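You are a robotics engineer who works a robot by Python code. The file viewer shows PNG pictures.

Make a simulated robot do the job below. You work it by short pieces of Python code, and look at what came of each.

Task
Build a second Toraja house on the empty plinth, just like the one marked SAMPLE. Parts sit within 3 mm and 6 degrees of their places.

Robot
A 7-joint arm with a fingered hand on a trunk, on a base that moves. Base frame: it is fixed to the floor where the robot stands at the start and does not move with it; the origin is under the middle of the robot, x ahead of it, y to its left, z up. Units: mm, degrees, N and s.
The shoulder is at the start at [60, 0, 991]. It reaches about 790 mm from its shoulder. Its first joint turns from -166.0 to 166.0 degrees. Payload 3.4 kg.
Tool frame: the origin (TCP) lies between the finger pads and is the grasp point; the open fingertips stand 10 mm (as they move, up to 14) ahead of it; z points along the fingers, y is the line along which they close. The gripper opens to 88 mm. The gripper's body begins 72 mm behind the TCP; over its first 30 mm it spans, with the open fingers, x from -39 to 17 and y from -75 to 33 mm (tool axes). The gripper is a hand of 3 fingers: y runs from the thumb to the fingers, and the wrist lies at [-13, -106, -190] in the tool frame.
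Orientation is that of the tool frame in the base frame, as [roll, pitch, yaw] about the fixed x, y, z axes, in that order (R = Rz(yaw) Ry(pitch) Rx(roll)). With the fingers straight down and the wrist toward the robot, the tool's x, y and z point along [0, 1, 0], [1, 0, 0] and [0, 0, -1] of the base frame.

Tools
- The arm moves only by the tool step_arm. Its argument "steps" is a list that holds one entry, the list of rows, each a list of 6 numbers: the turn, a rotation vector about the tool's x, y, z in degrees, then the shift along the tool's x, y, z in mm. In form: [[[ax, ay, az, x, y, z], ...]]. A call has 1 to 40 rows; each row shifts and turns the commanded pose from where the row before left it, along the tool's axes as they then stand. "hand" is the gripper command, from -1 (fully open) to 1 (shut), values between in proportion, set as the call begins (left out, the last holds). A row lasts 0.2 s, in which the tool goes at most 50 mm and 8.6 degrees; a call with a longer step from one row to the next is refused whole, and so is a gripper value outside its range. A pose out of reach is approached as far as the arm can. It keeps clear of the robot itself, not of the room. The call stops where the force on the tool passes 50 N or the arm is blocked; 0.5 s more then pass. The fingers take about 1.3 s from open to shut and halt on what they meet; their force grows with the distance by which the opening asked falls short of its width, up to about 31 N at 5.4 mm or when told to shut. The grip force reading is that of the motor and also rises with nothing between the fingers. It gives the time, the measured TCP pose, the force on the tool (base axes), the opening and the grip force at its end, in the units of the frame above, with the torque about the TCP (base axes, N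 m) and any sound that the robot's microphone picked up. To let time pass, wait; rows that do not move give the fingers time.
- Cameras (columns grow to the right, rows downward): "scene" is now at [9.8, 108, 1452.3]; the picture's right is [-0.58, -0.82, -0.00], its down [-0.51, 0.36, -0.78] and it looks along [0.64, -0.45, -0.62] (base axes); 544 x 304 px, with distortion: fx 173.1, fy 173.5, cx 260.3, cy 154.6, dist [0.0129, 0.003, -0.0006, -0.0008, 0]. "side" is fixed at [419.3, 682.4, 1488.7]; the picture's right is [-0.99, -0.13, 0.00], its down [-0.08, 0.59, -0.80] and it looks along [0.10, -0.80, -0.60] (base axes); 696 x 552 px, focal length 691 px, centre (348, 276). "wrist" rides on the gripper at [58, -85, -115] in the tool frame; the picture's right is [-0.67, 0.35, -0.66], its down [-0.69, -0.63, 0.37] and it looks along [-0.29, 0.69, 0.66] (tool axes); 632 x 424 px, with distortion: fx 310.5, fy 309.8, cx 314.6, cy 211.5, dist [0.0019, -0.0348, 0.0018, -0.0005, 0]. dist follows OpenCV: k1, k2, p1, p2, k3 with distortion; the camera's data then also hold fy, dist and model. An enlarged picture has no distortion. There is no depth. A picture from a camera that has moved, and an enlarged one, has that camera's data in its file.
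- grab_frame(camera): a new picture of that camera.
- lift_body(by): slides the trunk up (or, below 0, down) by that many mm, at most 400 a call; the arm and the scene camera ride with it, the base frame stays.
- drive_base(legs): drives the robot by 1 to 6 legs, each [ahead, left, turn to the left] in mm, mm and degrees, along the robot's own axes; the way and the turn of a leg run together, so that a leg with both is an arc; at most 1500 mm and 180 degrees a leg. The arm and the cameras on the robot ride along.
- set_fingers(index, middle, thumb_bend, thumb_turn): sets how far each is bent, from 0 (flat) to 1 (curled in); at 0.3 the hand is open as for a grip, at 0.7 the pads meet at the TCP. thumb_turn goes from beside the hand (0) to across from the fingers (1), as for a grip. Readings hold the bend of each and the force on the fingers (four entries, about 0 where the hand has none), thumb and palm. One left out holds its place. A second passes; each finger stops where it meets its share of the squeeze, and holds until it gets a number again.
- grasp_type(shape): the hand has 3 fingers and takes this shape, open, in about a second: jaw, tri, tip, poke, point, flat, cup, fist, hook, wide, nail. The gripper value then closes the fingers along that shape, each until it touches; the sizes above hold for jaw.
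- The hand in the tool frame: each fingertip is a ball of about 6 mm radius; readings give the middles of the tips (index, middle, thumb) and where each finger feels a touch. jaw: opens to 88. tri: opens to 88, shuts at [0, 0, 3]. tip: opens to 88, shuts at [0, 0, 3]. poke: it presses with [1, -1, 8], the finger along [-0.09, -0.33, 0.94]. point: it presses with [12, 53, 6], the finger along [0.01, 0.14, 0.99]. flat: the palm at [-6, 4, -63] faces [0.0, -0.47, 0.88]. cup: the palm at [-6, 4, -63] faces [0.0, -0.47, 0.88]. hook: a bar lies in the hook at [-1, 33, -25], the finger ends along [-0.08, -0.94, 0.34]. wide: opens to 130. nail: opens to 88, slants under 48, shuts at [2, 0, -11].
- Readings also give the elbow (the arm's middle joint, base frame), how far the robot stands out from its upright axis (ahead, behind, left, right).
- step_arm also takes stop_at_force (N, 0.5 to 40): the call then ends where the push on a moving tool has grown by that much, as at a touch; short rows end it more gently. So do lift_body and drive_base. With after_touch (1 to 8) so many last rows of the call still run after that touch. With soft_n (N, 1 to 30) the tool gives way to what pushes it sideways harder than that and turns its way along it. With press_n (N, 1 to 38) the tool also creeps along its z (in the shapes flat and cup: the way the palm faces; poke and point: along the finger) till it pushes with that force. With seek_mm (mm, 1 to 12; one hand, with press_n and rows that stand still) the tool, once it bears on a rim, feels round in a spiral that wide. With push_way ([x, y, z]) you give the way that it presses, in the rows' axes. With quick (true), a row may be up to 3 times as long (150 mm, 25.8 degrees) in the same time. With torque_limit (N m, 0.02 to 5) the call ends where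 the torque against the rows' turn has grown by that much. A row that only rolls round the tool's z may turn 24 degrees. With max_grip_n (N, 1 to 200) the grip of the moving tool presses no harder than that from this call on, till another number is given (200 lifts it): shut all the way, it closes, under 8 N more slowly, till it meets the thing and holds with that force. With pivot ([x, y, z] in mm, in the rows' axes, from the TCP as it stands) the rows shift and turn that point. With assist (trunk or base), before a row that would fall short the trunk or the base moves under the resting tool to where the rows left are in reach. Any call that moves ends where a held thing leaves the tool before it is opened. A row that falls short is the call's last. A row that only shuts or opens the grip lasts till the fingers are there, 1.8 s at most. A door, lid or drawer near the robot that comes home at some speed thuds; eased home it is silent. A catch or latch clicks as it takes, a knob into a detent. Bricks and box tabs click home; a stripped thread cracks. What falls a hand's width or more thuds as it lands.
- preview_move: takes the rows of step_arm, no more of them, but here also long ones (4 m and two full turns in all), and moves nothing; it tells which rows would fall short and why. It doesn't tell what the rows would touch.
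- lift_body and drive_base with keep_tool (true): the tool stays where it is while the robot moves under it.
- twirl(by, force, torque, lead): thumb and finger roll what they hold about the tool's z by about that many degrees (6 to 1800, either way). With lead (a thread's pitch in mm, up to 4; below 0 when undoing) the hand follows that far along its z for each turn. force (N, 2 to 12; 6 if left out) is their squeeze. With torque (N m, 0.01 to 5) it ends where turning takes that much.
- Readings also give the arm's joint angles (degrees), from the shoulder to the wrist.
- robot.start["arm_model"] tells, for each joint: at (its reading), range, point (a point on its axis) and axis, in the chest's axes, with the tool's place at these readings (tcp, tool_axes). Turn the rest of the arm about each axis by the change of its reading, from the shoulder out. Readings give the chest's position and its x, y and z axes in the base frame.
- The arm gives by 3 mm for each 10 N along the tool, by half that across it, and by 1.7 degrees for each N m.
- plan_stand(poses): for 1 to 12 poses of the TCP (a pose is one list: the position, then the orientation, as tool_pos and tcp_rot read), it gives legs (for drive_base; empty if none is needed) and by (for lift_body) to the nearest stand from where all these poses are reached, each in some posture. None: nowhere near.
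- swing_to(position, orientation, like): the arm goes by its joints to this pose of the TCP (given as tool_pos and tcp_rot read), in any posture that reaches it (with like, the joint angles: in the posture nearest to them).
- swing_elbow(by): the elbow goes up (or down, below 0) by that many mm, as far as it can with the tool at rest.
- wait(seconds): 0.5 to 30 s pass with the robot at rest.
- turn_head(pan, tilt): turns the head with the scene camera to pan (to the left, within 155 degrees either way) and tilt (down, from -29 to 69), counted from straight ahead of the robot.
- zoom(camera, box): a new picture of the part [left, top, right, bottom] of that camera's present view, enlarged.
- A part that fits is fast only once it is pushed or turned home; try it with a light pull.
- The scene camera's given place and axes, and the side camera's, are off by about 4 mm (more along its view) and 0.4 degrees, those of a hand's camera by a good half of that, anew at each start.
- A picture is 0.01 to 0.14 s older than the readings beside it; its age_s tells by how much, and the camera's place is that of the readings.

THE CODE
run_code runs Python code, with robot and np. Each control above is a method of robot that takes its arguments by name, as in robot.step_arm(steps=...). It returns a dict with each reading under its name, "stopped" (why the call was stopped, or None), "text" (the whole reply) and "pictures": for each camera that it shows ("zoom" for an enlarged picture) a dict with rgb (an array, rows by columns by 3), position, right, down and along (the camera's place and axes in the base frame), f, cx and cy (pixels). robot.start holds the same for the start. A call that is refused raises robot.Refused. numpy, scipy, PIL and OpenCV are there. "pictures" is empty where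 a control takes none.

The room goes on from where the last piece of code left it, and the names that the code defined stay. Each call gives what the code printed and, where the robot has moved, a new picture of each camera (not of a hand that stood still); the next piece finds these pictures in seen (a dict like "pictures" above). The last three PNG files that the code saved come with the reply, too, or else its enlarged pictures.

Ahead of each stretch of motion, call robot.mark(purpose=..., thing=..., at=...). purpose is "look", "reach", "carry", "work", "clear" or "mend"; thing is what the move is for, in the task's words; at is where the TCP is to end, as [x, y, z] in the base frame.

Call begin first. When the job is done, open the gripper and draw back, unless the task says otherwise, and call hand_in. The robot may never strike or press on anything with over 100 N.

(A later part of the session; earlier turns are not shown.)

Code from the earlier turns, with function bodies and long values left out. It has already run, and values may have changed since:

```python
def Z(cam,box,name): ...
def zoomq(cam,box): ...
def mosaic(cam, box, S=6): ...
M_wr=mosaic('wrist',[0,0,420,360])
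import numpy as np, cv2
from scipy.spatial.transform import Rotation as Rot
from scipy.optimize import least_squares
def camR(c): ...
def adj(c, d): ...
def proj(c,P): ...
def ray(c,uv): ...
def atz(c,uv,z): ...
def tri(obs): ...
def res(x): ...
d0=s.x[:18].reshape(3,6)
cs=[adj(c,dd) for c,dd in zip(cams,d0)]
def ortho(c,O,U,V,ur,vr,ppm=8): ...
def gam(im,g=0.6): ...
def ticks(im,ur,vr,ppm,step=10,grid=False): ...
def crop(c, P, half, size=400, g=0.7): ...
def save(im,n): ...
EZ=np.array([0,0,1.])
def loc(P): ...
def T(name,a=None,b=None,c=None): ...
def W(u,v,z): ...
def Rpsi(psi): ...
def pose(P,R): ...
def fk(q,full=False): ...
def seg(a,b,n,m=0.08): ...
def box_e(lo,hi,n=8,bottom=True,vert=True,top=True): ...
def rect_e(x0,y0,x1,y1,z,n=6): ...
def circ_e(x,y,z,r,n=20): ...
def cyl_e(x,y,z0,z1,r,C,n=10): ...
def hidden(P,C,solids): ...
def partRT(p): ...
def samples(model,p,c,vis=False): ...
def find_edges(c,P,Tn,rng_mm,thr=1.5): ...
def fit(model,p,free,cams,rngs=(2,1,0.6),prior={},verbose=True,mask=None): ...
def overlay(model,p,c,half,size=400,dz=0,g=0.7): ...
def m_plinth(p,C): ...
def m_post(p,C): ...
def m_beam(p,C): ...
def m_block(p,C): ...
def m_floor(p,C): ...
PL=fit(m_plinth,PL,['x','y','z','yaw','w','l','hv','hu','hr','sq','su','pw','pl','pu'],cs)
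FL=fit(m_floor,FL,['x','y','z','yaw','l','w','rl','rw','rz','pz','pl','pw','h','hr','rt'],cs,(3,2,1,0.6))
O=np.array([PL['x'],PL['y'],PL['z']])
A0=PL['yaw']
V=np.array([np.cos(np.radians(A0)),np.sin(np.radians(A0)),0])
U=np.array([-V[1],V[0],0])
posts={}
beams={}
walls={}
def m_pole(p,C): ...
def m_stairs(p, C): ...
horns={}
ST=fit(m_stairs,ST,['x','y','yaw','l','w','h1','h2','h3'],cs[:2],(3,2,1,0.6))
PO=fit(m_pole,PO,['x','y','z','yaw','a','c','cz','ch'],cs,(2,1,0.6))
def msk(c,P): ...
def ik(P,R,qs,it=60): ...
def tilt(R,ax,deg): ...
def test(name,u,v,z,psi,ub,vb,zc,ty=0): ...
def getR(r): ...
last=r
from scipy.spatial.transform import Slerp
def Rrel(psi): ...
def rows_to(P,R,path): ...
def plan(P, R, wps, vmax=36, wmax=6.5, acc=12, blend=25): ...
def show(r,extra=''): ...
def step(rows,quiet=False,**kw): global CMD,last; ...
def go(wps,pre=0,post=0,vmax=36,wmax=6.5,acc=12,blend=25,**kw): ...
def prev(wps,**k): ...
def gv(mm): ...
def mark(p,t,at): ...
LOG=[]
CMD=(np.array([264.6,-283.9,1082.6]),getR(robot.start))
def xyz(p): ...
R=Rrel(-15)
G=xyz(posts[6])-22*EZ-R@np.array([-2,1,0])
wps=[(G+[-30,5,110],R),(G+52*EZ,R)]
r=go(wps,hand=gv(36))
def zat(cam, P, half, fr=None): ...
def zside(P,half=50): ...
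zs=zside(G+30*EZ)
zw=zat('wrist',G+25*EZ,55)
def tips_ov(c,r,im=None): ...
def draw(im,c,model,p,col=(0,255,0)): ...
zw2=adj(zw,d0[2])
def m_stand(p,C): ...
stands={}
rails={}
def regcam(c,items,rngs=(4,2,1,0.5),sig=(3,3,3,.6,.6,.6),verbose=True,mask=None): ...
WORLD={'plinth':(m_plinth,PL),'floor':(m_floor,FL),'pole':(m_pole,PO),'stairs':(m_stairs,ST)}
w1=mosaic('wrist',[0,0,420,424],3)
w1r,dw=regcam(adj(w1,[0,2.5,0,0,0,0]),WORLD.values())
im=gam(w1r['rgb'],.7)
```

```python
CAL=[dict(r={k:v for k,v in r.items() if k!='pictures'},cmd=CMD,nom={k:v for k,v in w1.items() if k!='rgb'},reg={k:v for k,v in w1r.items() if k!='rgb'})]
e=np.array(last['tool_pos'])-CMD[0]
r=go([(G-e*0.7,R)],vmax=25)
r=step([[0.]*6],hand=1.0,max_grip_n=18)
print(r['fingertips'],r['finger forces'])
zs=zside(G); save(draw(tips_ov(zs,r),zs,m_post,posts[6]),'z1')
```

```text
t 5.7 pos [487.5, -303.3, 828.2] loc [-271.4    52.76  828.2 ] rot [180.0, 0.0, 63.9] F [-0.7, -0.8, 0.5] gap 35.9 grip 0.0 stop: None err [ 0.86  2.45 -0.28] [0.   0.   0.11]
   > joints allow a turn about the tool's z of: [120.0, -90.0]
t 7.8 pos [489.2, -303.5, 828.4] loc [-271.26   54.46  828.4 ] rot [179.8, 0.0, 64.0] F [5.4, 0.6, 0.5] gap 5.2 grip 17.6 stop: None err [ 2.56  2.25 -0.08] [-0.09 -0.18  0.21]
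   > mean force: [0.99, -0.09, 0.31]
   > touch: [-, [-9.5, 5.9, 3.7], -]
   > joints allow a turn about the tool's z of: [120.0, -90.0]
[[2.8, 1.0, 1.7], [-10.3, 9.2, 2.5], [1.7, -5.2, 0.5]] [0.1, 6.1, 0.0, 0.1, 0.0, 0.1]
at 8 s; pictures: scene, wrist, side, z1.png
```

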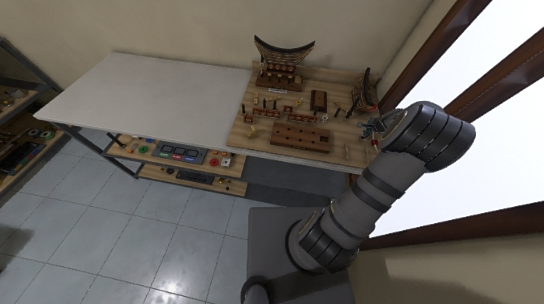

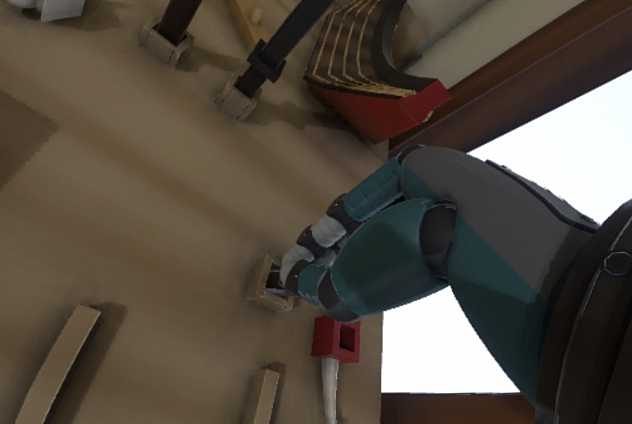

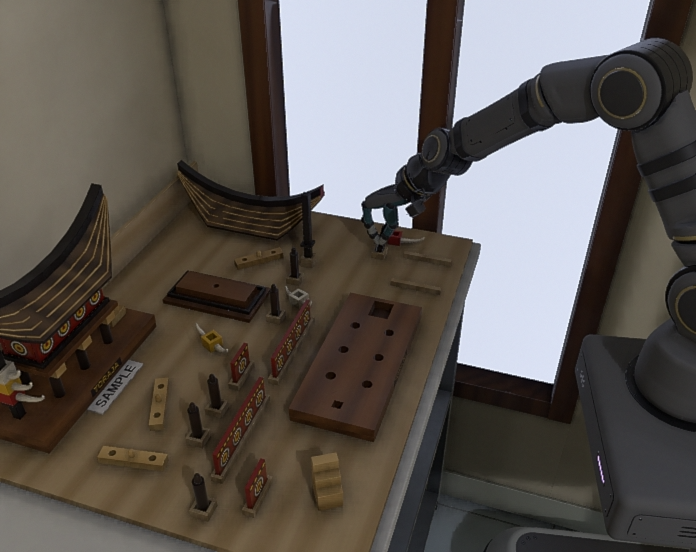

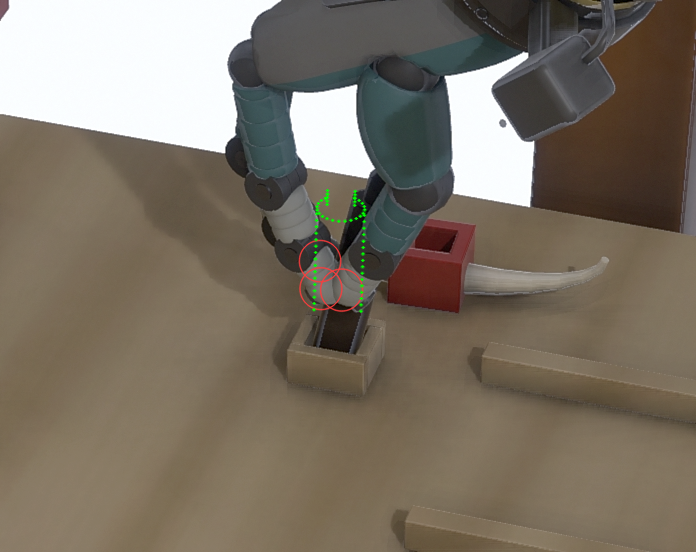

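```python
w2=mosaic('wrist',[0,0,420,424],3)
its=[v for k,v in WORLD.items() if k!='p6']
w2r,dw=regcam(adj(w2,[0.5,1.6,-1.9,0,0,0]),its)
zs=zside(G,30); zw=adj(adj(zat('wrist',G,30),[0.5,1.6,-1.9,0,0,0]),dw)
zc=zat('scene',G,30)
save(tips_ov(zs,r),'z1'); save(tips_ov(zw,r),'z2'); save(gam(zc['rgb']),'z3')
```

```text
cam d [ 0.43 -0.94  0.87 -0.12  0.17  0.01] sd [0.09 0.11 0.04 0.03 0.03 0.01] n 401 med 0.10 in 0.85
at 8 s; pictures: z1.png, z2.png, z3.png
```

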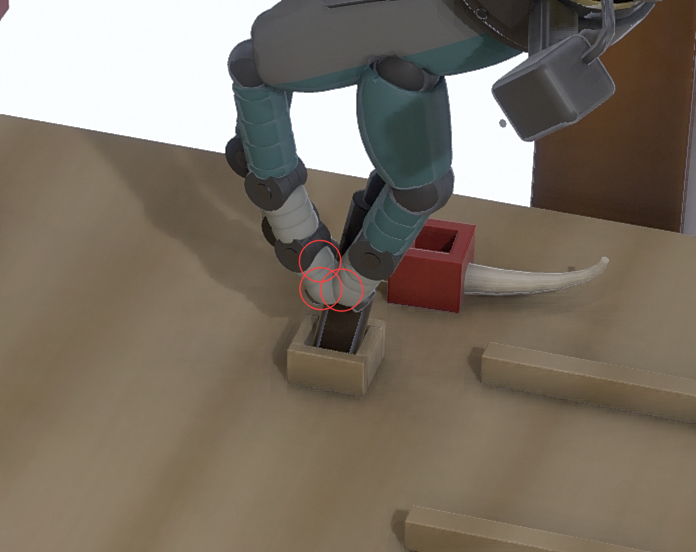

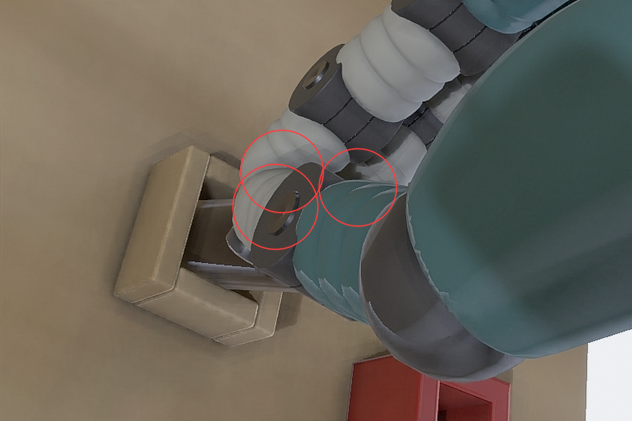

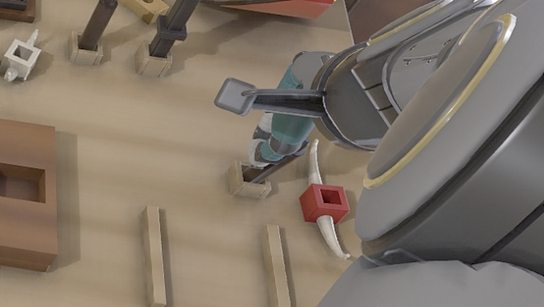

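```python
mark('mend','post',CMD[0])
r=step([[0.]*6],hand=gv(44)); print(r['fingertips'],r['finger forces'])
DM=np.array([0.6,1.0,-1.3,0,0,0])
def wshot(items=None,box=[0,0,420,424],S=3,**k):
    w=mosaic('wrist',box,S); wr,d=regcam(adj(w,DM),items or WORLD.values(),**k)
    CAL.append(dict(r={k:v for k,v in last.items() if k!='pictures'},cmd=CMD,nom={k:v for k,v in w.items() if k!='rgb'},reg={k:v for k,v in wr.items() if k!='rgb'}))
    return wr
def same(c,ref):
    c=dict(c)
    for k in ('position','right','down','along'): c[k]=ref[k]
    return c
wr=wshot(its)
scm=mosaic('scene',[225,60,400,190]); scr,dsc=regcam(adj(scm,d0[1]),its,rngs=(8,5,3,2,1),sig=(5,5,5,1,1,1))
zs=zside(G,35); zw=same(zat('wrist',G,40),wr); zc=crop(scr,G,45,500,1)
save(tips_ov(zs,r),'z1'); save(tips_ov(zw,r),'z2'); save(tips_ov(zc,r),'z3')
```

```text
t 9.4 pos [488.7, -303.5, 828.7] loc [-271.36   53.97  828.7 ] rot [179.8, 0.0, 63.9] F [-0.1, 0.9, -0.1] gap 43.6 grip 0.3 stop: None err [2.06 2.25 0.22] [-0.09 -0.18  0.11]
   > mean force: [1.37, -0.16, 0.48]
   > joints allow a turn about the tool's z of: [120.0, -90.0]
[[4.8, 28.3, 3.8], [-9.0, 28.1, 3.1], [0.5, -28.8, 1.8]] [0.1, 0.1, 0.0, 0.0, 0.1, 0.0]
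cam d [-0.31 -1.53 -0.42  0.1   0.15  0.09] sd [0.08 0.12 0.06 0.03 0.02 0.01] n 364 med 0.09 in 0.84
cam d [ 0.85 -2.21  0.96 -0.1   0.03  0.09] sd [0.15 0.14 0.08 0.01 0.01 0.  ] n 2726 med 0.11 in 0.86
at 9 s; pictures: scene, wrist, side, z1.png, z2.png, z3.png
```

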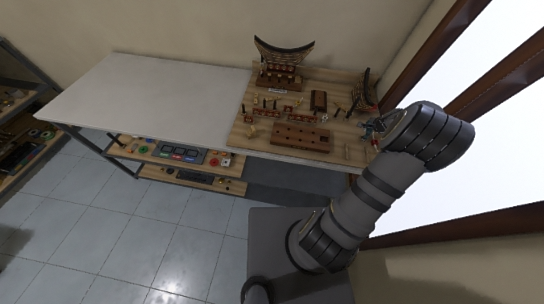

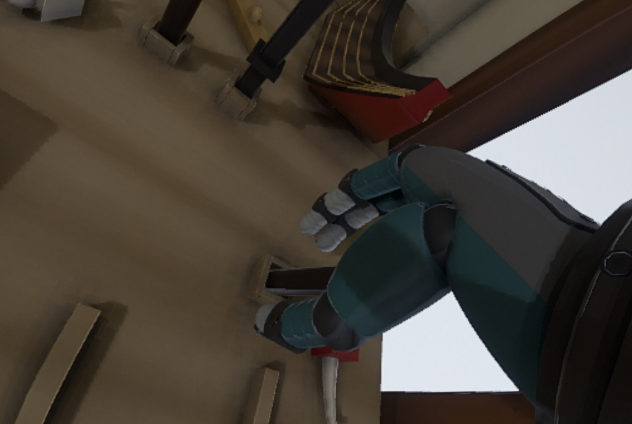

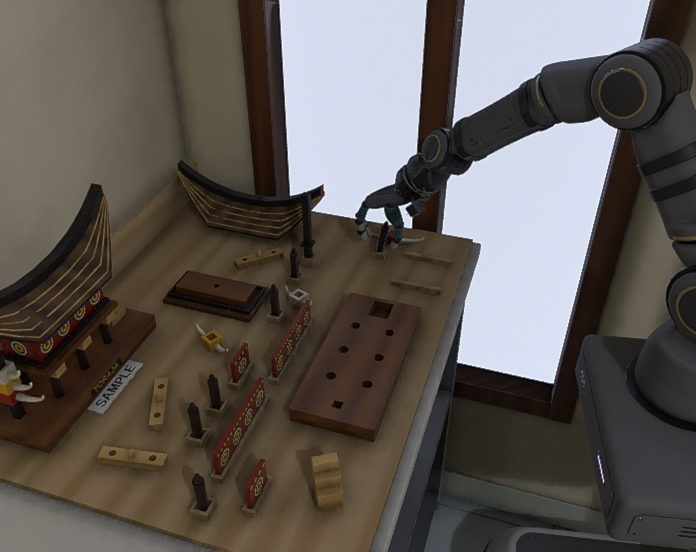

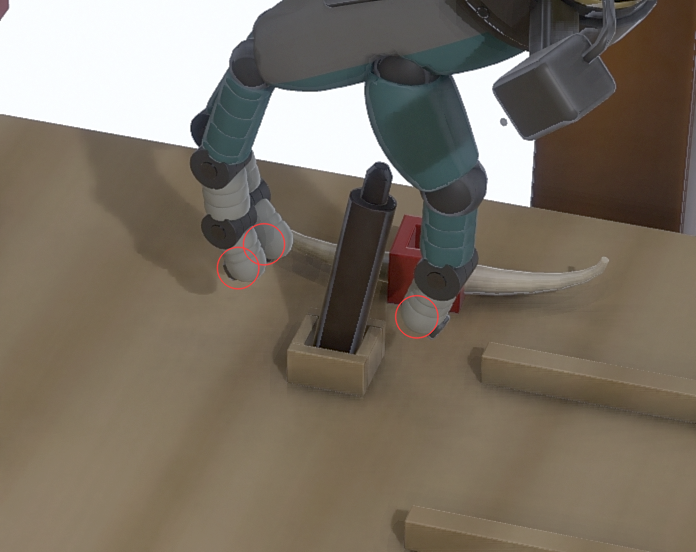

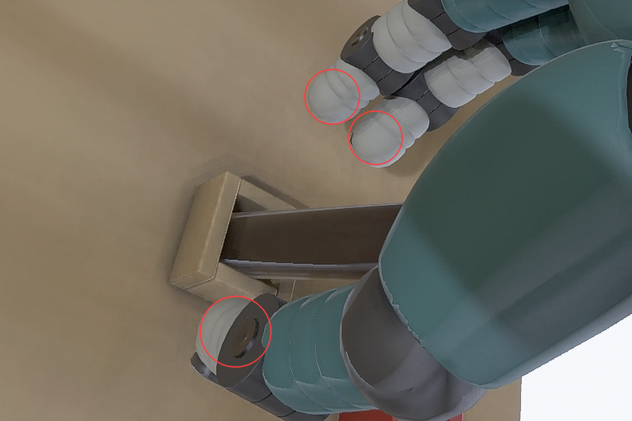

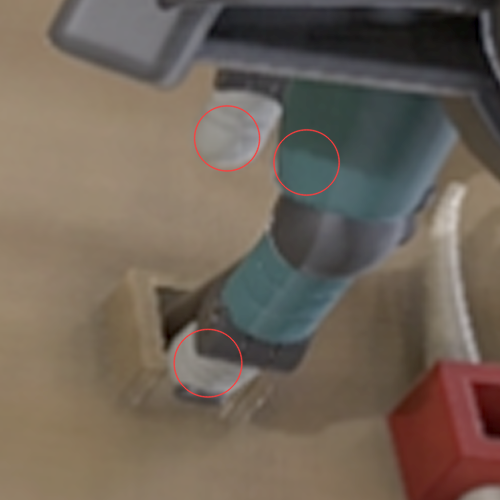

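```python
p=dict(posts[6]); 
top=tri([(zs,(373,199)),(zw,(520,250))])[0]
bot=xyz(stands[6])*[1,1,0]+[0,0,796.5]+2.2*(U+V)
d_=ray(zs,(373,199)); ts=np.linspace(900,1400,5001); X=zs['position']+ts[:,None]*d_; dd=np.linalg.norm(X-bot,axis=1)
i=np.where(np.diff(np.sign(dd-55.4)))[0]; print([loc(X[k]) for k in i],loc(bot))
top=X[i[-1]]; ax=(top-bot)/55.4
p.update(x=top[0],y=top[1],z=top[2],rx=-np.degrees(np.arcsin(ax[1])),ry=np.degrees(np.arctan2(ax[0],ax[2])),vis=42)
def mk(c,P): return np.ones(len(P),bool) if c is zs else (proj(c,P)[:,0]<370)&(proj(c,P)[:,0]>245)
p=fit(m_post,p,['x','y','z','rx','ry'],[zs,zw],(2,1,0.6),mask=mk)
Rp,tp=partRT(p); print('axis',Rp[:,2]@U,Rp[:,2]@V,'tilt',np.degrees(np.arccos(Rp[2,2])),'bottom',loc(tp-55.4*Rp[:,2]),'top',loc(tp))
rg=LOG[-2]; Rg=getR(rg)
for h in (0,10,20,25,30,35): print(h,Rg.T@(tp-h*Rp[:,2]-rg['tool_pos']))
p6lean=p
save(np.hstack([draw(gam(zs['rgb']),zs,m_post,p)[:424,150:550],draw(gam(zw['rgb']),zw,m_post,p)]),'z1')
```

```text
[array([-283.76,   45.56,  849.99]), array([-319.16,   54.79,  826.65])] [-272.72   54.84  796.5 ]
x=479.72(0.17) y=-342.21(1.72) z=832.04(1.34) rx=61.50(3.18) ry=-15.78(0.73) | n 58 med 0.15 in 0.74
axis -0.8872899172669286 0.04359656529024391 tilt 62.66792312525474 bottom [-261.93   50.27  806.6 ] top [-311.08   52.69  832.04]
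0 [-38.95   8.46  -3.61]
10 [-30.48   5.76   0.97]
20 [-22.02   3.05   5.56]
25 [-17.78   1.7    7.85]
30 [-13.55   0.35  10.14]
35 [-9.31 -1.   12.43]
Traceback (most recent call last):
  File "code25", line 15, in <module>
    save(np.hstack([draw(gam(zs['rgb']),zs,m_post,p)[:424,150:550],draw(gam(zw['rgb']),zw,m_post,p)]),'z1')
         ~~~~~~~~~^^^^^^^^^^^^^^^^^^^^^^^^^^^^^^^^^^^^^^^^^^^^^^^^^^^^^^^^^^^^^^^^^^^^^^^^^^^^^^^^^^^
ValueError: all the input array dimensions except for the concatenation axis must match exactly, but along dimension 0, the array at index 0 has size 424 and the array at index 1 has size 421
at 9 s; pictures: none, as the robot has not moved
```

```python
top=X[i[0]]; ax=(top-bot)/55.4
p.update(x=top[0],y=top[1],z=top[2],rx=-np.degrees(np.arcsin(ax[1])),ry=np.degrees(np.arctan2(ax[0],ax[2])),vis=42)
p=fit(m_post,p,['x','y','z','rx','ry'],[zs,zw],(2,1,0.6),mask=mk)
Rp,tp=partRT(p); print('axis',Rp[:,2]@U,Rp[:,2]@V,'tilt',np.degrees(np.arccos(Rp[2,2])),'bottom',loc(tp-55.4*Rp[:,2]),'top',loc(tp))
for h in (0,10,20,25,30,35): print(h,Rg.T@(tp-h*Rp[:,2]-rg['tool_pos']))
p6lean=p
save(np.hstack([draw(gam(zs['rgb']),zs,m_post,p)[:420,150:550],draw(gam(zw['rgb']),zw,m_post,p)[:420]]),'z1')
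for c in CAL:
    Rt=getR(c['r']); dp=c['reg']['position']-c['nom']['position']; dr=np.degrees(Rot.from_matrix(camR(c['reg']).T@camR(c['nom'])).as_rotvec())
    # apparent shift at the TCP
    Pt=np.array(c['r']['tool_pos']); Pt2=c['reg']['position']+camR(c['reg']).T@camR(c['nom'])@(Pt-c['nom']['position'])
    print('cam shift',dp,'rot',dr,'tcp shift vs reading',Pt2-Pt,'vs cmd',Pt2-c['cmd'][0])
```

```text
x=478.09(0.05) y=-312.65(0.33) z=850.60(0.24) rx=4.75(0.74) ry=-10.34(0.17) | n 81 med 0.10 in 0.86
axis -0.11596559939921325 -0.15930756548459088 tilt 11.364239599290851 bottom [-275.98   54.17  796.29] top [-282.4    45.35  850.6 ]
0 [-13.1   -5.89 -22.22]
10 [-11.57  -4.68 -12.41]
20 [-10.04  -3.47  -2.61]
25 [-9.28 -2.87  2.3 ]
30 [-8.51 -2.26  7.2 ]
35 [-7.75 -1.66 12.11]
cam shift [-2.29  0.14  0.98] rot [ 0.    0.01 -0.06] tcp shift vs reading [-2.4   0.09  0.97] vs cmd [-2.25  2.    1.75]
cam shift [-0.39  0.93  1.52] rot [-0.09 -0.17 -0.05] tcp shift vs reading [-0.12  0.71  1.82] vs cmd [1.95 2.96 2.04]
at 9 s; pictures: z1.png
```

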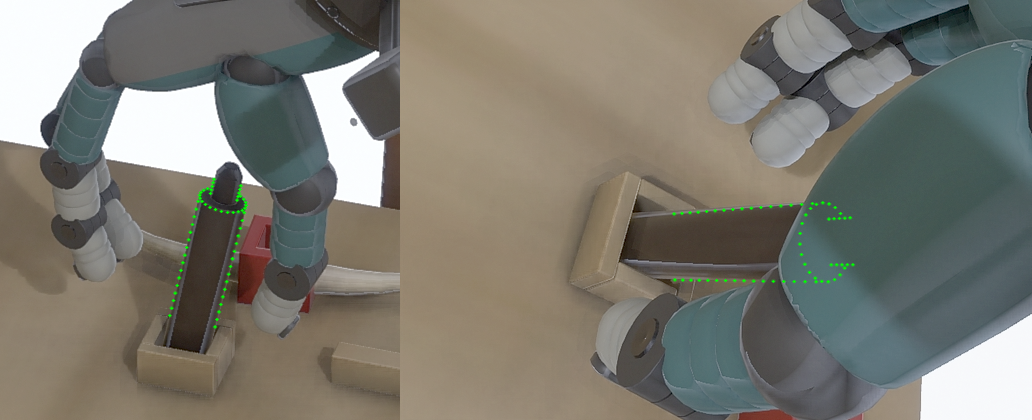

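```python
def m_tips(p,C):
    E=[]
    for t,dn in zip(p['tips'],p['dirs']):
        t=np.array(t); n=C-t; L=np.linalg.norm(n); n/=L; a=np.array(dn,float); a-=n*(a@n); a/=np.linalg.norm(a); b=np.cross(n,a)
        th=np.radians(np.linspace(-75,75,17))[:,None]
        E.append((t+p['r']*(np.cos(th)*a+np.sin(th)*b)+n*p['r']**2/L,-np.sin(th)*a+np.cos(th)*b))
    return E,[]
def tipmodel(r): return dict(x=0,y=0,z=0,R0=getR(r),t0=np.array(r['tool_pos']),tips=r['fingertips'],dirs=[(-.2,-.4,1),(.2,-.4,1),(0,.6,1)],r=5.8)
tm=tipmodel(last)
def mk2(c,P):
    m=np.ones(len(P),bool)
    if c is scr: m[17:]=False
    return m
tm=fit(m_tips,tm,['x','y','z','r'],[zs,zw,scr],(2,1,0.6),mask=mk2)
Rt,Pt=partRT(tm); print('true tcp - reading',Pt-last['tool_pos'])
# camera in the tool frame
MP=Rt.T@(wr['position']-Pt); MR=camR(wr)@Rt; print('mount',MP,'nominal',Rt.T@(CAL[-1]['nom']['position']-last['tool_pos']))
# check with the other wrist pictures: fit the tips with this mount
for c,rr in ((w1,CAL[0]['r']),(M_wr,robot.start)):
    c=dict(c); Rr=getR(rr); c['position']=np.array(rr['tool_pos'])+Rr@MP; c['right'],c['down'],c['along']=MR@Rr.T
    t2=tipmodel(rr); t2['r']=tm['r']; t2=fit(m_tips,t2,['x','y','z'],[c],(2,1,0.6),prior=dict(x=1,y=1,z=1))
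zc=crop(scr,G,45,420,1)
save(np.hstack([draw(gam(zs['rgb']),zs,m_tips,tm)[:420,150:550],draw(gam(zw['rgb']),zw,m_tips,tm)[:420,100:500],draw(gam(zc['rgb']),zc,m_tips,tm)]),'z1')
```

```text
x=1.53(0.08) y=-3.05(0.08) z=-4.51(0.11) r=6.43(0.04) | n 106 med 0.19 in 0.67
true tcp - reading [-2.07  2.72  4.5 ]
mount [  56.1   -84.23 -111.82] nominal [  56.97  -86.53 -114.8 ]
x=0.79(0.15) y=0.15(0.21) z=-0.33(0.34) | n 39 med 0.12 in 0.77
x=-0.56(0.18) y=0.86(0.29) z=0.84(0.28) | n 34 med 0.17 in 0.65
at 9 s; pictures: z1.png
```

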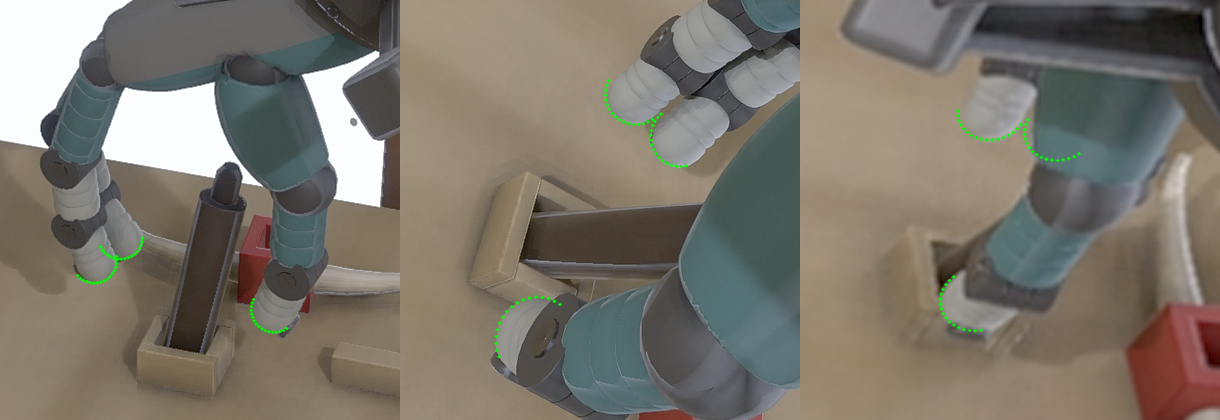

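```python
MP=np.array([56.3,-84.6,-112.4])
def tool_from(c):
    Rt=camR(c).T@MR; return c['position']-Rt@MP,Rt
def wcam(c,P,R):
    c=dict(c); c['position']=P+R@MP; c['right'],c['down'],c['along']=MR@R.T; return c
OFF=tool_from(wr)[0]-last['tool_pos']; print('true - reading',OFF)
def wshot(items=None,box=[0,0,420,424],S=3,**k):
    global OFF,TRUE
    w=mosaic('wrist',box,S); wr,d=regcam(wcam(w,np.array(last['tool_pos'])+OFF,getR(last)),items or WORLD.values(),verbose=k.pop('verbose',True),**k)
    TRUE=tool_from(wr); OFF=TRUE[0]-last['tool_pos']
    print('true',TRUE[0],'loc',loc(TRUE[0]),'-reading',OFF,'-cmd',TRUE[0]-CMD[0],'rot-cmd',np.degrees(Rot.from_matrix(TRUE[1]@CMD[1].T).as_rotvec()))
    CAL.append(dict(r={k:v for k,v in last.items() if k!='pictures'},cmd=CMD,nom={k:v for k,v in w.items() if k!='rgb'},reg={k:v for k,v in wr.items() if k!='rgb'}))
    return wr
TRUE=tool_from(wr)
def align(a,b):
    a=a/np.linalg.norm(a); b=b/np.linalg.norm(b); c=np.cross(a,b); s=np.linalg.norm(c)
    return Rot.from_rotvec(c/max(s,1e-12)*np.arctan2(s,a@b)).as_matrix()
ax=-0.14*U-0.158*V+0.977*EZ; ax/=np.linalg.norm(ax)
Rn=align(EZ,ax)@R
pc=W(-279.0,49.1,826)+ax*4
Gt=pc-Rn@np.array([-0.7,0.5,0])
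tgt=CMD[0]+(Gt-TRUE[0]); print(tgt-CMD[0])
mark('mend','post',tgt)
r=go([(tgt,Rn)],vmax=12,wmax=4,hand=gv(36))
WORLD.pop('p6')
wr=wshot()
zs=zside(G,35); zw=same(zat('wrist',G,40),wr)
p=fit(m_post,p6lean,['x','y','z','rx','ry'],[zs,zw],(1,0.6),mask=mk,prior=dict(z=.3,rx=1,ry=1))
Rp,tp=partRT(p); print('post in tool',TRUE[1].T@(tp-25*Rp[:,2]-TRUE[0]),TRUE[1].T@Rp[:,2],'want',TRUE[1].T@(pc-TRUE[0]))
tr=dict(tool_pos=TRUE[0],tcp_rot=pose(*TRUE)[3:],fingertips=last['fingertips'])
save(np.hstack([draw(tips_ov(zs,tr),zs,m_post,p)[:420,150:550],draw(tips_ov(zw,tr),zw,m_post,p)[:420]]),'z1')
```

```text
true - reading [-1.83  2.38  3.92]
[-5.31 -8.51 -2.64]
t 10.9 pos [481.5, -311.8, 826.2] loc [-280.9    48.52  826.2 ] rot [173.2, -10.2, 64.5] F [-0.2, 0.3, -0.3] gap 34.5 grip 0.0 stop: None err [0.17 2.45 0.36] [ 0.04 -0.03  0.11]
   > joints allow a turn about the tool's z of: [20.0, -100.0]
cam d [ 0.13 -0.33  1.05  0.04  0.07 -0.03] sd [0.06 0.07 0.06 0.02 0.02 0.01] n 494 med 0.11 in 0.88
true [ 480.64 -310.09  829.87] loc [-279.39   47.35  829.87] -reading [-0.86  1.71  3.67] -cmd [-0.69  4.16  4.04] rot-cmd [-0.03 -0.07  0.11]
x=478.07(0.05) y=-311.75(0.20) z=851.08(0.15) rx=5.57(0.52) ry=-10.24(0.15) | n 82 med 0.10 in 0.87
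post in tool [0.88 0.91 3.63] [ 0.01  0.   -1.  ] want [0.12 1.12 0.12]
at 11 s; pictures: scene, wrist, side, z1.png
```

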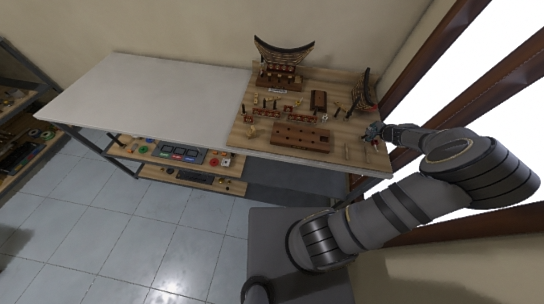

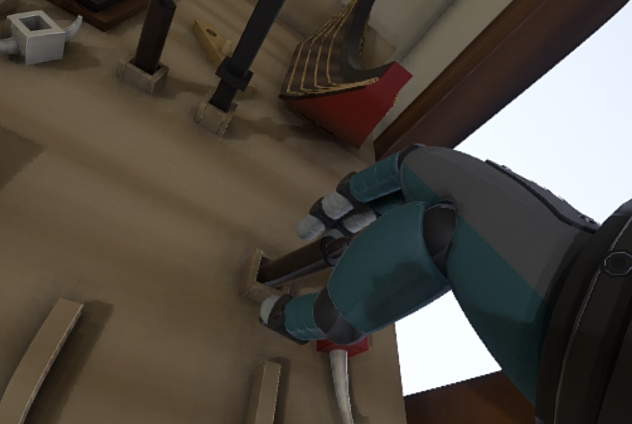

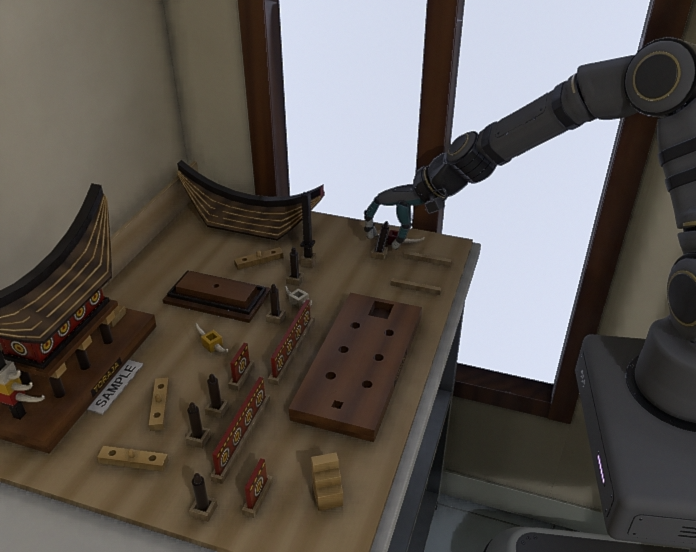

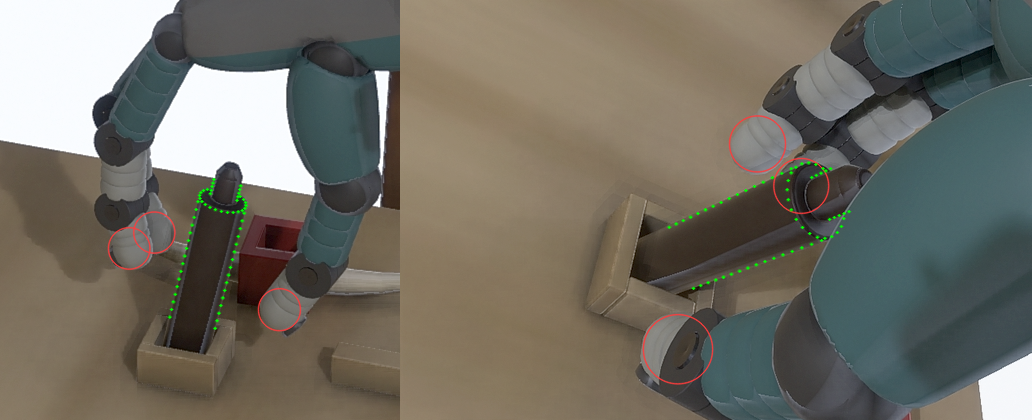

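```python
r=step([[0,0,0,1.2,0.3,0]],quiet=True)
r=step([[0.]*6],hand=1.0,max_grip_n=6)
print(r['fingertips'],r['finger forces'])
zs=zside(G,35); zw=zat('wrist',G,40)
save(np.hstack([gam(zs['rgb'])[:420,150:550],gam(zw['rgb'])[:420]]),'z1')
```

```text
t 13.4 pos [483.2, -312.5, 826.3] loc [-281.26   50.33  826.3 ] rot [173.2, -10.2, 64.5] F [1.4, 0.2, 0.5] gap 7.6 grip 4.8 stop: None err [1.09 0.82 0.22] [ 0.04 -0.03  0.11]
   > mean force: [0.87, -0.12, 0.24]
   > touch: [[3.1, 6.6, 4.2], [-6.0, 4.0, 3.3], [0.4, -6.2, 1.6]]
   > joints allow a turn about the tool's z of: [20.0, -100.0]
[[5.0, 9.6, 4.3], [-8.9, 5.8, 3.1], [0.1, -10.6, 2.2]] [4.2, 1.9, 0.0, 0.0, 3.2, 0.0]
at 13 s; pictures: scene, wrist, side, z1.png
```

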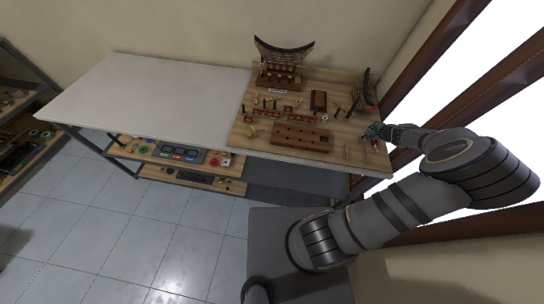

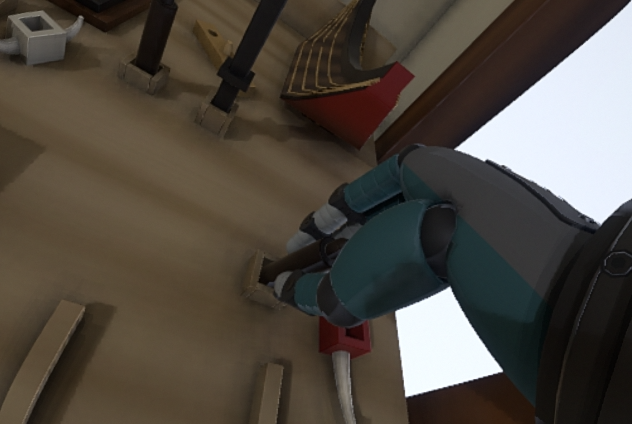

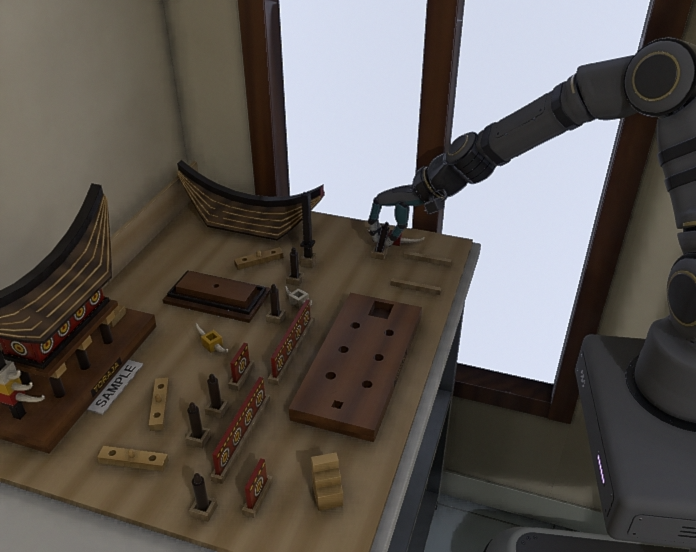

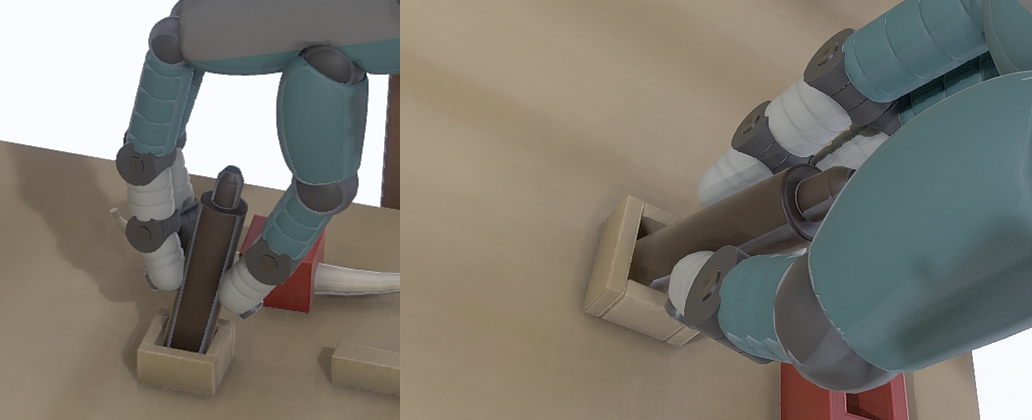

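```python
HOLE={k:W(u*PL['hu'],v*PL['hv'],PL['z']) for k,(u,v) in enumerate([(-1,1),(-1,-1),(0,1),(0,-1),(1,1),(1,-1)])}
Rh=Rrel(30); T0=HOLE[0]+EZ*(34+7)-Rh@np.array([0,0.5,0])
DC=TRUE[0]-CMD[0]; DC=np.array([-0.5,3.0,4.0])
mark('carry','post',T0-DC-20*EZ)
P=CMD[0]
r=go([(P+ax*22,CMD[1]),(P+ax*35+[0,15,15],None),(T0-DC+[0,-15,22],Rh),(T0-DC,Rh)],pre=1,max_grip_n=14,blend=15)
print(r['fingertips'],r['finger forces'])
wr=wshot()
```

```text
t 16.5 pos [503.5, -86.3, 858.9] loc [-55.43  26.26 858.9 ] rot [180.0, -0.1, 108.8] F [0.7, -0.1, 0.4] gap 5.0 grip 10.3 stop: None err [0.23 2.42 0.69] [0.09 0.03 0.01]
   > touch: [[5.3, 6.5, 4.3], [-5.2, 3.7, 3.8], [0.9, -6.1, 1.6]]
   > joints allow a turn about the tool's z of: [20.0, -150.0]
[[5.8, 9.4, 3.9], [-9.0, 4.6, 2.4], [0.8, -9.8, 1.8]] [7.6, 2.5, 0.0, 0.0, 9.1, 0.0]
cam d [-0.44  1.2  -0.09  0.22 -0.04  0.17] sd [0.05 0.05 0.04 0.01 0.01 0.01] n 850 med 0.13 in 0.80
true [502.07 -84.79 861.94] loc [-54.23  24.57 861.94] -reading [-1.43  1.51  3.04] -cmd [-1.19  3.92  3.73] rot-cmd [ 0.35 -0.06  0.06]
at 17 s; pictures: scene, wrist, side, 215_zoom.png, 216_zoom.png, 217_zoom.png
```

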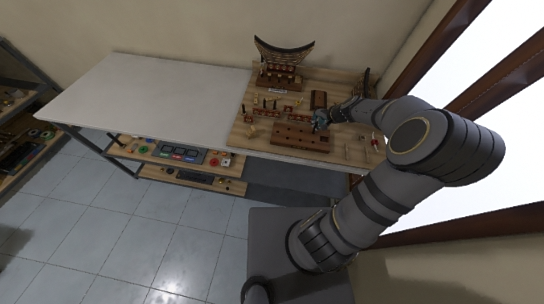

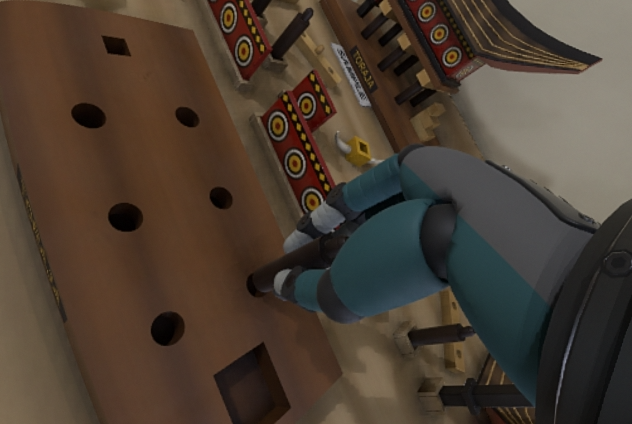

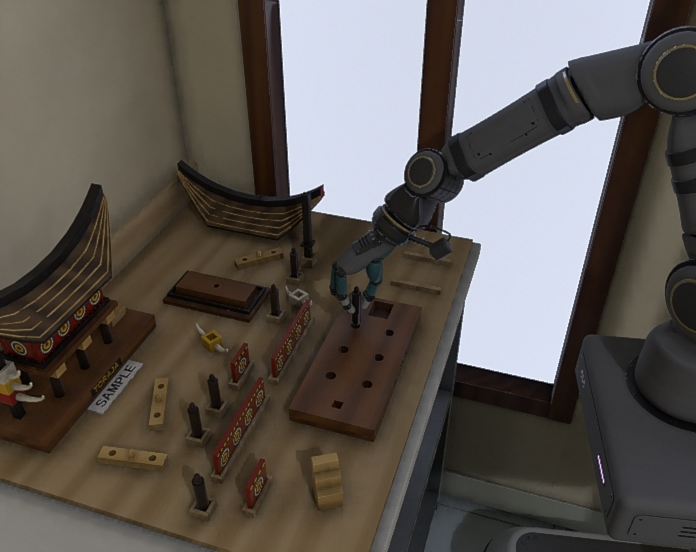

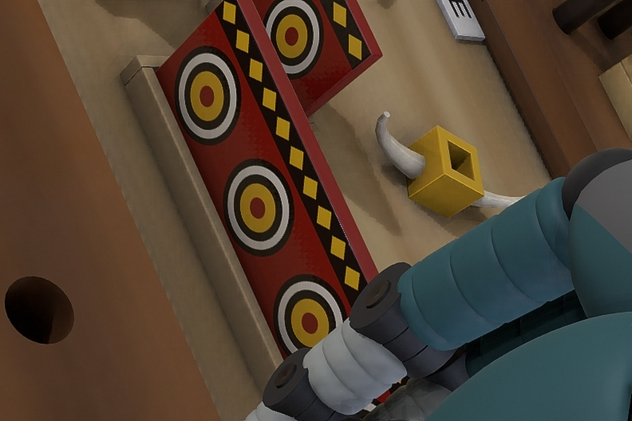

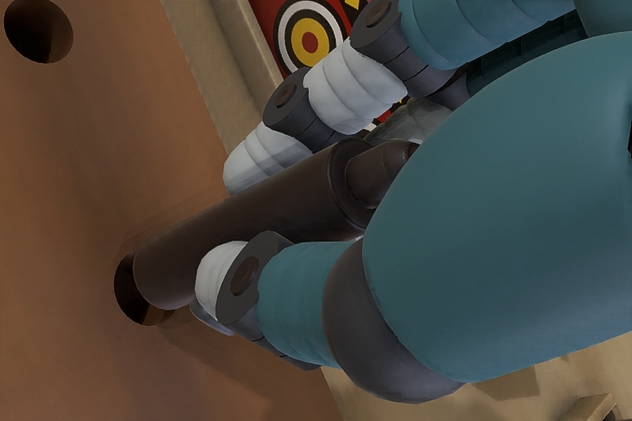

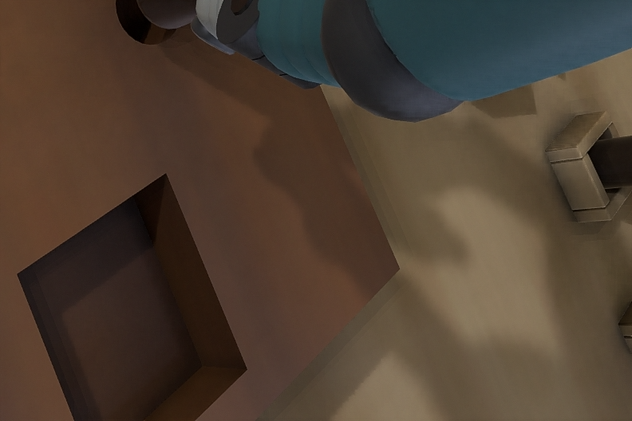

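```python
open('lib4.py','w').write('''
FREE={m_plinth:['x','y','z','yaw','w','l','hv','hu','hr','sq','su','pw','pl','pu'],m_floor:['x','y','z','yaw','l','w','rl','rw','rz','pz','pl','pw','h','hr','rt'],
 m_pole:['x','y','z','yaw','a','c','cz','ch'],m_stairs:['x','y','z','yaw','l','w','h1','h2','h3'],m_stand:['x','y','z','l','w','t'],m_block:['x','y','z','yaw','l','w'],m_post:['x','y','z'],m_beam:['x','y','z','yaw','l','w','h','hr']}
def bundle(cams,items,rngs=(0.8,0.5,0.4),csig=(2,2,2,.3,.3,.3)):
    cams=list(cams); n=6*len(cams); sl=[]
    for m,p in items: sl.append(slice(n,n+len(FREE[m]))); n+=len(FREE[m])
    tot=np.zeros(n)
    for rg in rngs:
        Js=[];rs=[]
        for ci,c in enumerate(cams):
            cd=[adj(c,np.eye(6)[k]*0.01) for k in range(6)]
            for (m,p),s in zip(items,sl):
                P,Tn,v=samples(m,p,c,True)
                if ((P-c['position'])@c['along']).min()<20: continue
                e,nv,ok,ppm=find_edges(c,P,Tn,rg*max(1,3/(c['f']/np.linalg.norm(P[0]-c['position'])))); ok&=v
                if ok.sum()<5: continue
                w=1/max(ppm,3)/0.12; f=lambda c,P:((proj(c,P)-e)*nv).sum(1)[ok]*w
                r0=f(c,P); J=np.zeros((len(r0),n))
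                for k in range(6): J[:,6*ci+k]=(f(cd[k],P)-r0)/0.01
                for k,key in enumerate(FREE[m]):
                    q=dict(p); q[key]+=0.01; J[:,s.start+k]=(f(c,samples(m,q,c))-r0)/0.01
                Js.append(J); rs.append(r0)
        J=np.vstack(Js); r=np.concatenate(rs); pr=np.r_[np.tile(csig,len(cams)),np.full(n-6*len(cams),0.7)]; x=np.zeros(n)
        for _ in range(12):
            w=1/(1+(r+J@x)**2); x=-np.linalg.solve(J.T@(J*w[:,None])+np.diag(1/pr**2),J.T@(w*r)+tot/pr**2)
        tot+=x; print('n',len(r),'med %.3f -> %.3f'%(np.median(abs(r))*.12,np.median(abs(r+J@x))*.12))
        cams=[adj(c,x[6*i:6*i+6]) for i,c in enumerate(cams)]
        for (m,p),s in zip(items,sl):
            for key,dx in zip(FREE[m],x[s]): p[key]=float(p[key]+dx)
    print(tot[:6*len(cams)].reshape(-1,6))
    return cams
def setframe():
    global O,A0,U,V,HOLE
    O=xyz(PL); A0=PL['yaw']; V=np.array([np.cos(np.radians(A0)),np.sin(np.radians(A0)),0]); U=np.array([-V[1],V[0],0])
    HOLE={k:W(u*PL['hu'],v*PL['hv'],PL['z']) for k,(u,v) in enumerate([(-1,1),(-1,-1),(0,1),(0,-1),(1,1),(1,-1)])}
def zside(P,half=50): return same(zat('side',np.array(P,float),half,robot.start['pictures']['side']),SIDE)
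''')
exec(open('lib4.py').read())
allc=bundle([cs[0],cs[1],cs[2],scr,w1r,wr],list(WORLD.values()),(0.8,0.6,0.5,0.4))
SIDE=allc[0]; cs=allc[:3]; scr=allc[3]; wr=allc[5]; setframe(); print({k:round(v,2) for k,v in PL.items()})
TRUE=tool_from(wr); print(TRUE[0]-last['tool_pos'],np.degrees(Rot.from_matrix(TRUE[1]@CMD[1].T).as_rotvec()))
def inhand(model,dims,t,Rr,cams,free=['x','y','z','rx','ry'],rngs=(2.5,1.5,0.8,0.5),**k):
    p=dict(dims); p.update(x=0,y=0,z=0,rx=0,ry=0,yaw=0,R0=Rr,t0=t)
    return fit(model,p,free,cams,rngs,**k)
POST=dict(r=6.77,rp=3.9,L=55.4,vis=55,bot=True)
def pair(P,half=45):
    zs=zside(P,half); zw=same(zat('wrist',np.array(P,float),half*0.8),wr); return zs,zw
def show2(cams,items,name='z1'):
    ims=[]
    for c in cams:
        im=gam(c['rgb'],.65)
        for (m,p),col in zip(items,[(0,255,0),(0,200,255),(255,0,255)]*9): draw(im,c,m,p,col)
        h,w=im.shape[:2]; k=min(h,w); im=im[:,max(0,(w-int(k*1.1))//2):][:,:int(k*1.1)]
        ims.append(cv2.resize(im,(int(480*im.shape[1]/h),480),interpolation=cv2.INTER_AREA))
    save(np.hstack(ims),name)
def meas_post(k,tin=(0.7,0.5,-21.5)):
    global hp,zs,zw
    t=TRUE[0]+TRUE[1]@np.array(tin); zs,zw=pair(t-32*EZ)
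    hp=inhand(m_post,POST,t,np.eye(3),[zs,zw]); Rp,tp=partRT(hp); b=tp-POST['L']*Rp[:,2]
    print('bottom-hole',b-HOLE[k],'tilt',np.degrees(Rp[:2,2]),'top in tool',TRUE[1].T@(tp-TRUE[0]))
    show2([zs,zw],[(m_post,hp),(m_plinth,PL)]); return b,Rp[:,2]
b,axp=meas_post(0)
```

```text
n 11551 med 0.098 -> 0.078
n 11391 med 0.076 -> 0.075
n 11371 med 0.075 -> 0.074
n 11363 med 0.074 -> 0.074
[[-1.27 -0.84 -0.15 -0.04  0.07 -0.04]
 [ 1.29 -1.16 -0.16 -0.09 -0.05  0.05]
 [-0.17  1.28  0.42  0.12 -0.02  0.09]
 [ 1.   -0.2  -0.3  -0.01 -0.07  0.01]
 [ 0.21  0.24 -0.15  0.01 -0.07  0.02]
 [ 0.03  0.04  0.01  0.    0.    0.02]]
{'x': 488.49, 'y': -26.87, 'z': 821.26, 'yaw': -11.25, 'w': 115.51, 'l': 254.98, 'h': 26, 'hv': 25.88, 'hu': 54.79, 'hr': 7.24, 'sq': 12.53, 'su': 101.58, 'pw': 30.77, 'pl': 36.71, 'pu': -101.59}
[-1.4   1.46  3.04] [ 0.36 -0.06  0.05]
x=-0.45(0.04) y=1.25(0.04) z=1.16(0.06) rx=-1.83(0.10) ry=-0.71(0.08) | n 133 med 0.14 in 0.82
bottom-hole [-0.62  0.98  7.98] tilt [-0.71  1.83] top in tool [  2.03   0.48 -22.65]
at 17 s; pictures: z1.png
```

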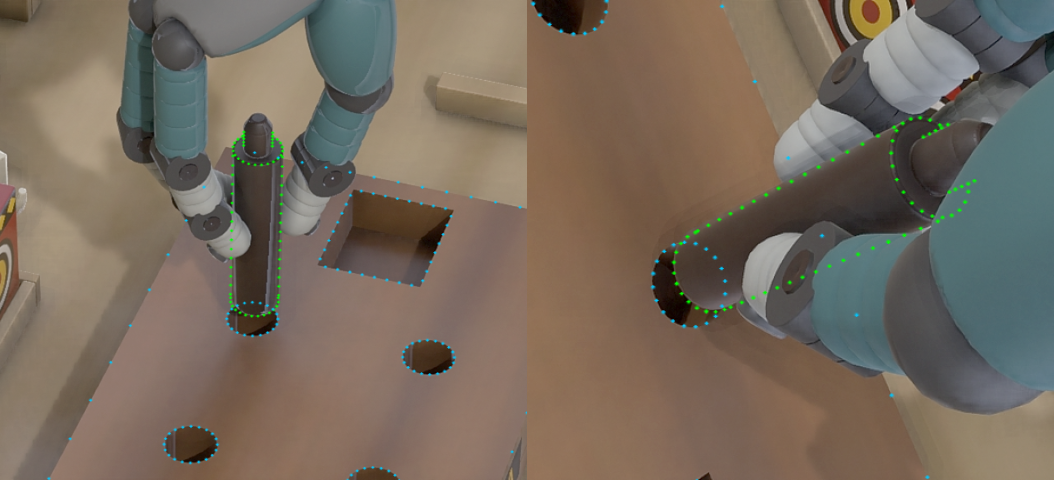

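```python
def corr(ref,Rd,target):
    return CMD[0]+(target-ref)+(Rd-np.eye(3))@(TRUE[0]-ref),Rd@CMD[1]
Pn,Rn=corr(b,align(axp,EZ),HOLE[0]+2*EZ)
r=go([(Pn,Rn)],vmax=6,acc=4)
wr=wshot(); b,axp=meas_post(0,(2,0.5,-22.6))
```

```text
t 17.4 pos [504.1, -88.6, 853.4] loc [-57.5   27.35 853.4 ] rot [179.9, -1.8, 108.6] F [-0.2, -1.0, -0.5] gap 5.0 grip 9.9 stop: None err [-0.2   2.14  1.2 ] [-0.09 -0.23 -0.19]
   > touch: [[5.3, 7.2, 4.6], [-5.7, 2.8, 3.0], [1.0, -5.5, 1.9]]
   > joints allow a turn about the tool's z of: [30.0, -130.0]
cam d [ 0.28 -0.02  0.16  0.17 -0.07 -0.07] sd [0.04 0.04 0.03 0.01 0.01 0.01] n 804 med 0.07 in 0.85
true [503.09 -86.77 856.55] loc [-55.91  26.   856.55] -reading [-1.01  1.83  3.15] -cmd [-1.21  3.96  4.34] rot-cmd [-0.02 -0.26 -0.01]
x=-0.02(0.04) y=0.15(0.05) z=0.26(0.07) rx=0.01(0.09) ry=-0.19(0.07) | n 132 med 0.10 in 0.80
bottom-hole [0.08 0.37 2.81] tilt [-0.19 -0.01] top in tool [  2.15   0.53 -22.86]
at 17 s; pictures: scene, wrist, side, z1.png
```

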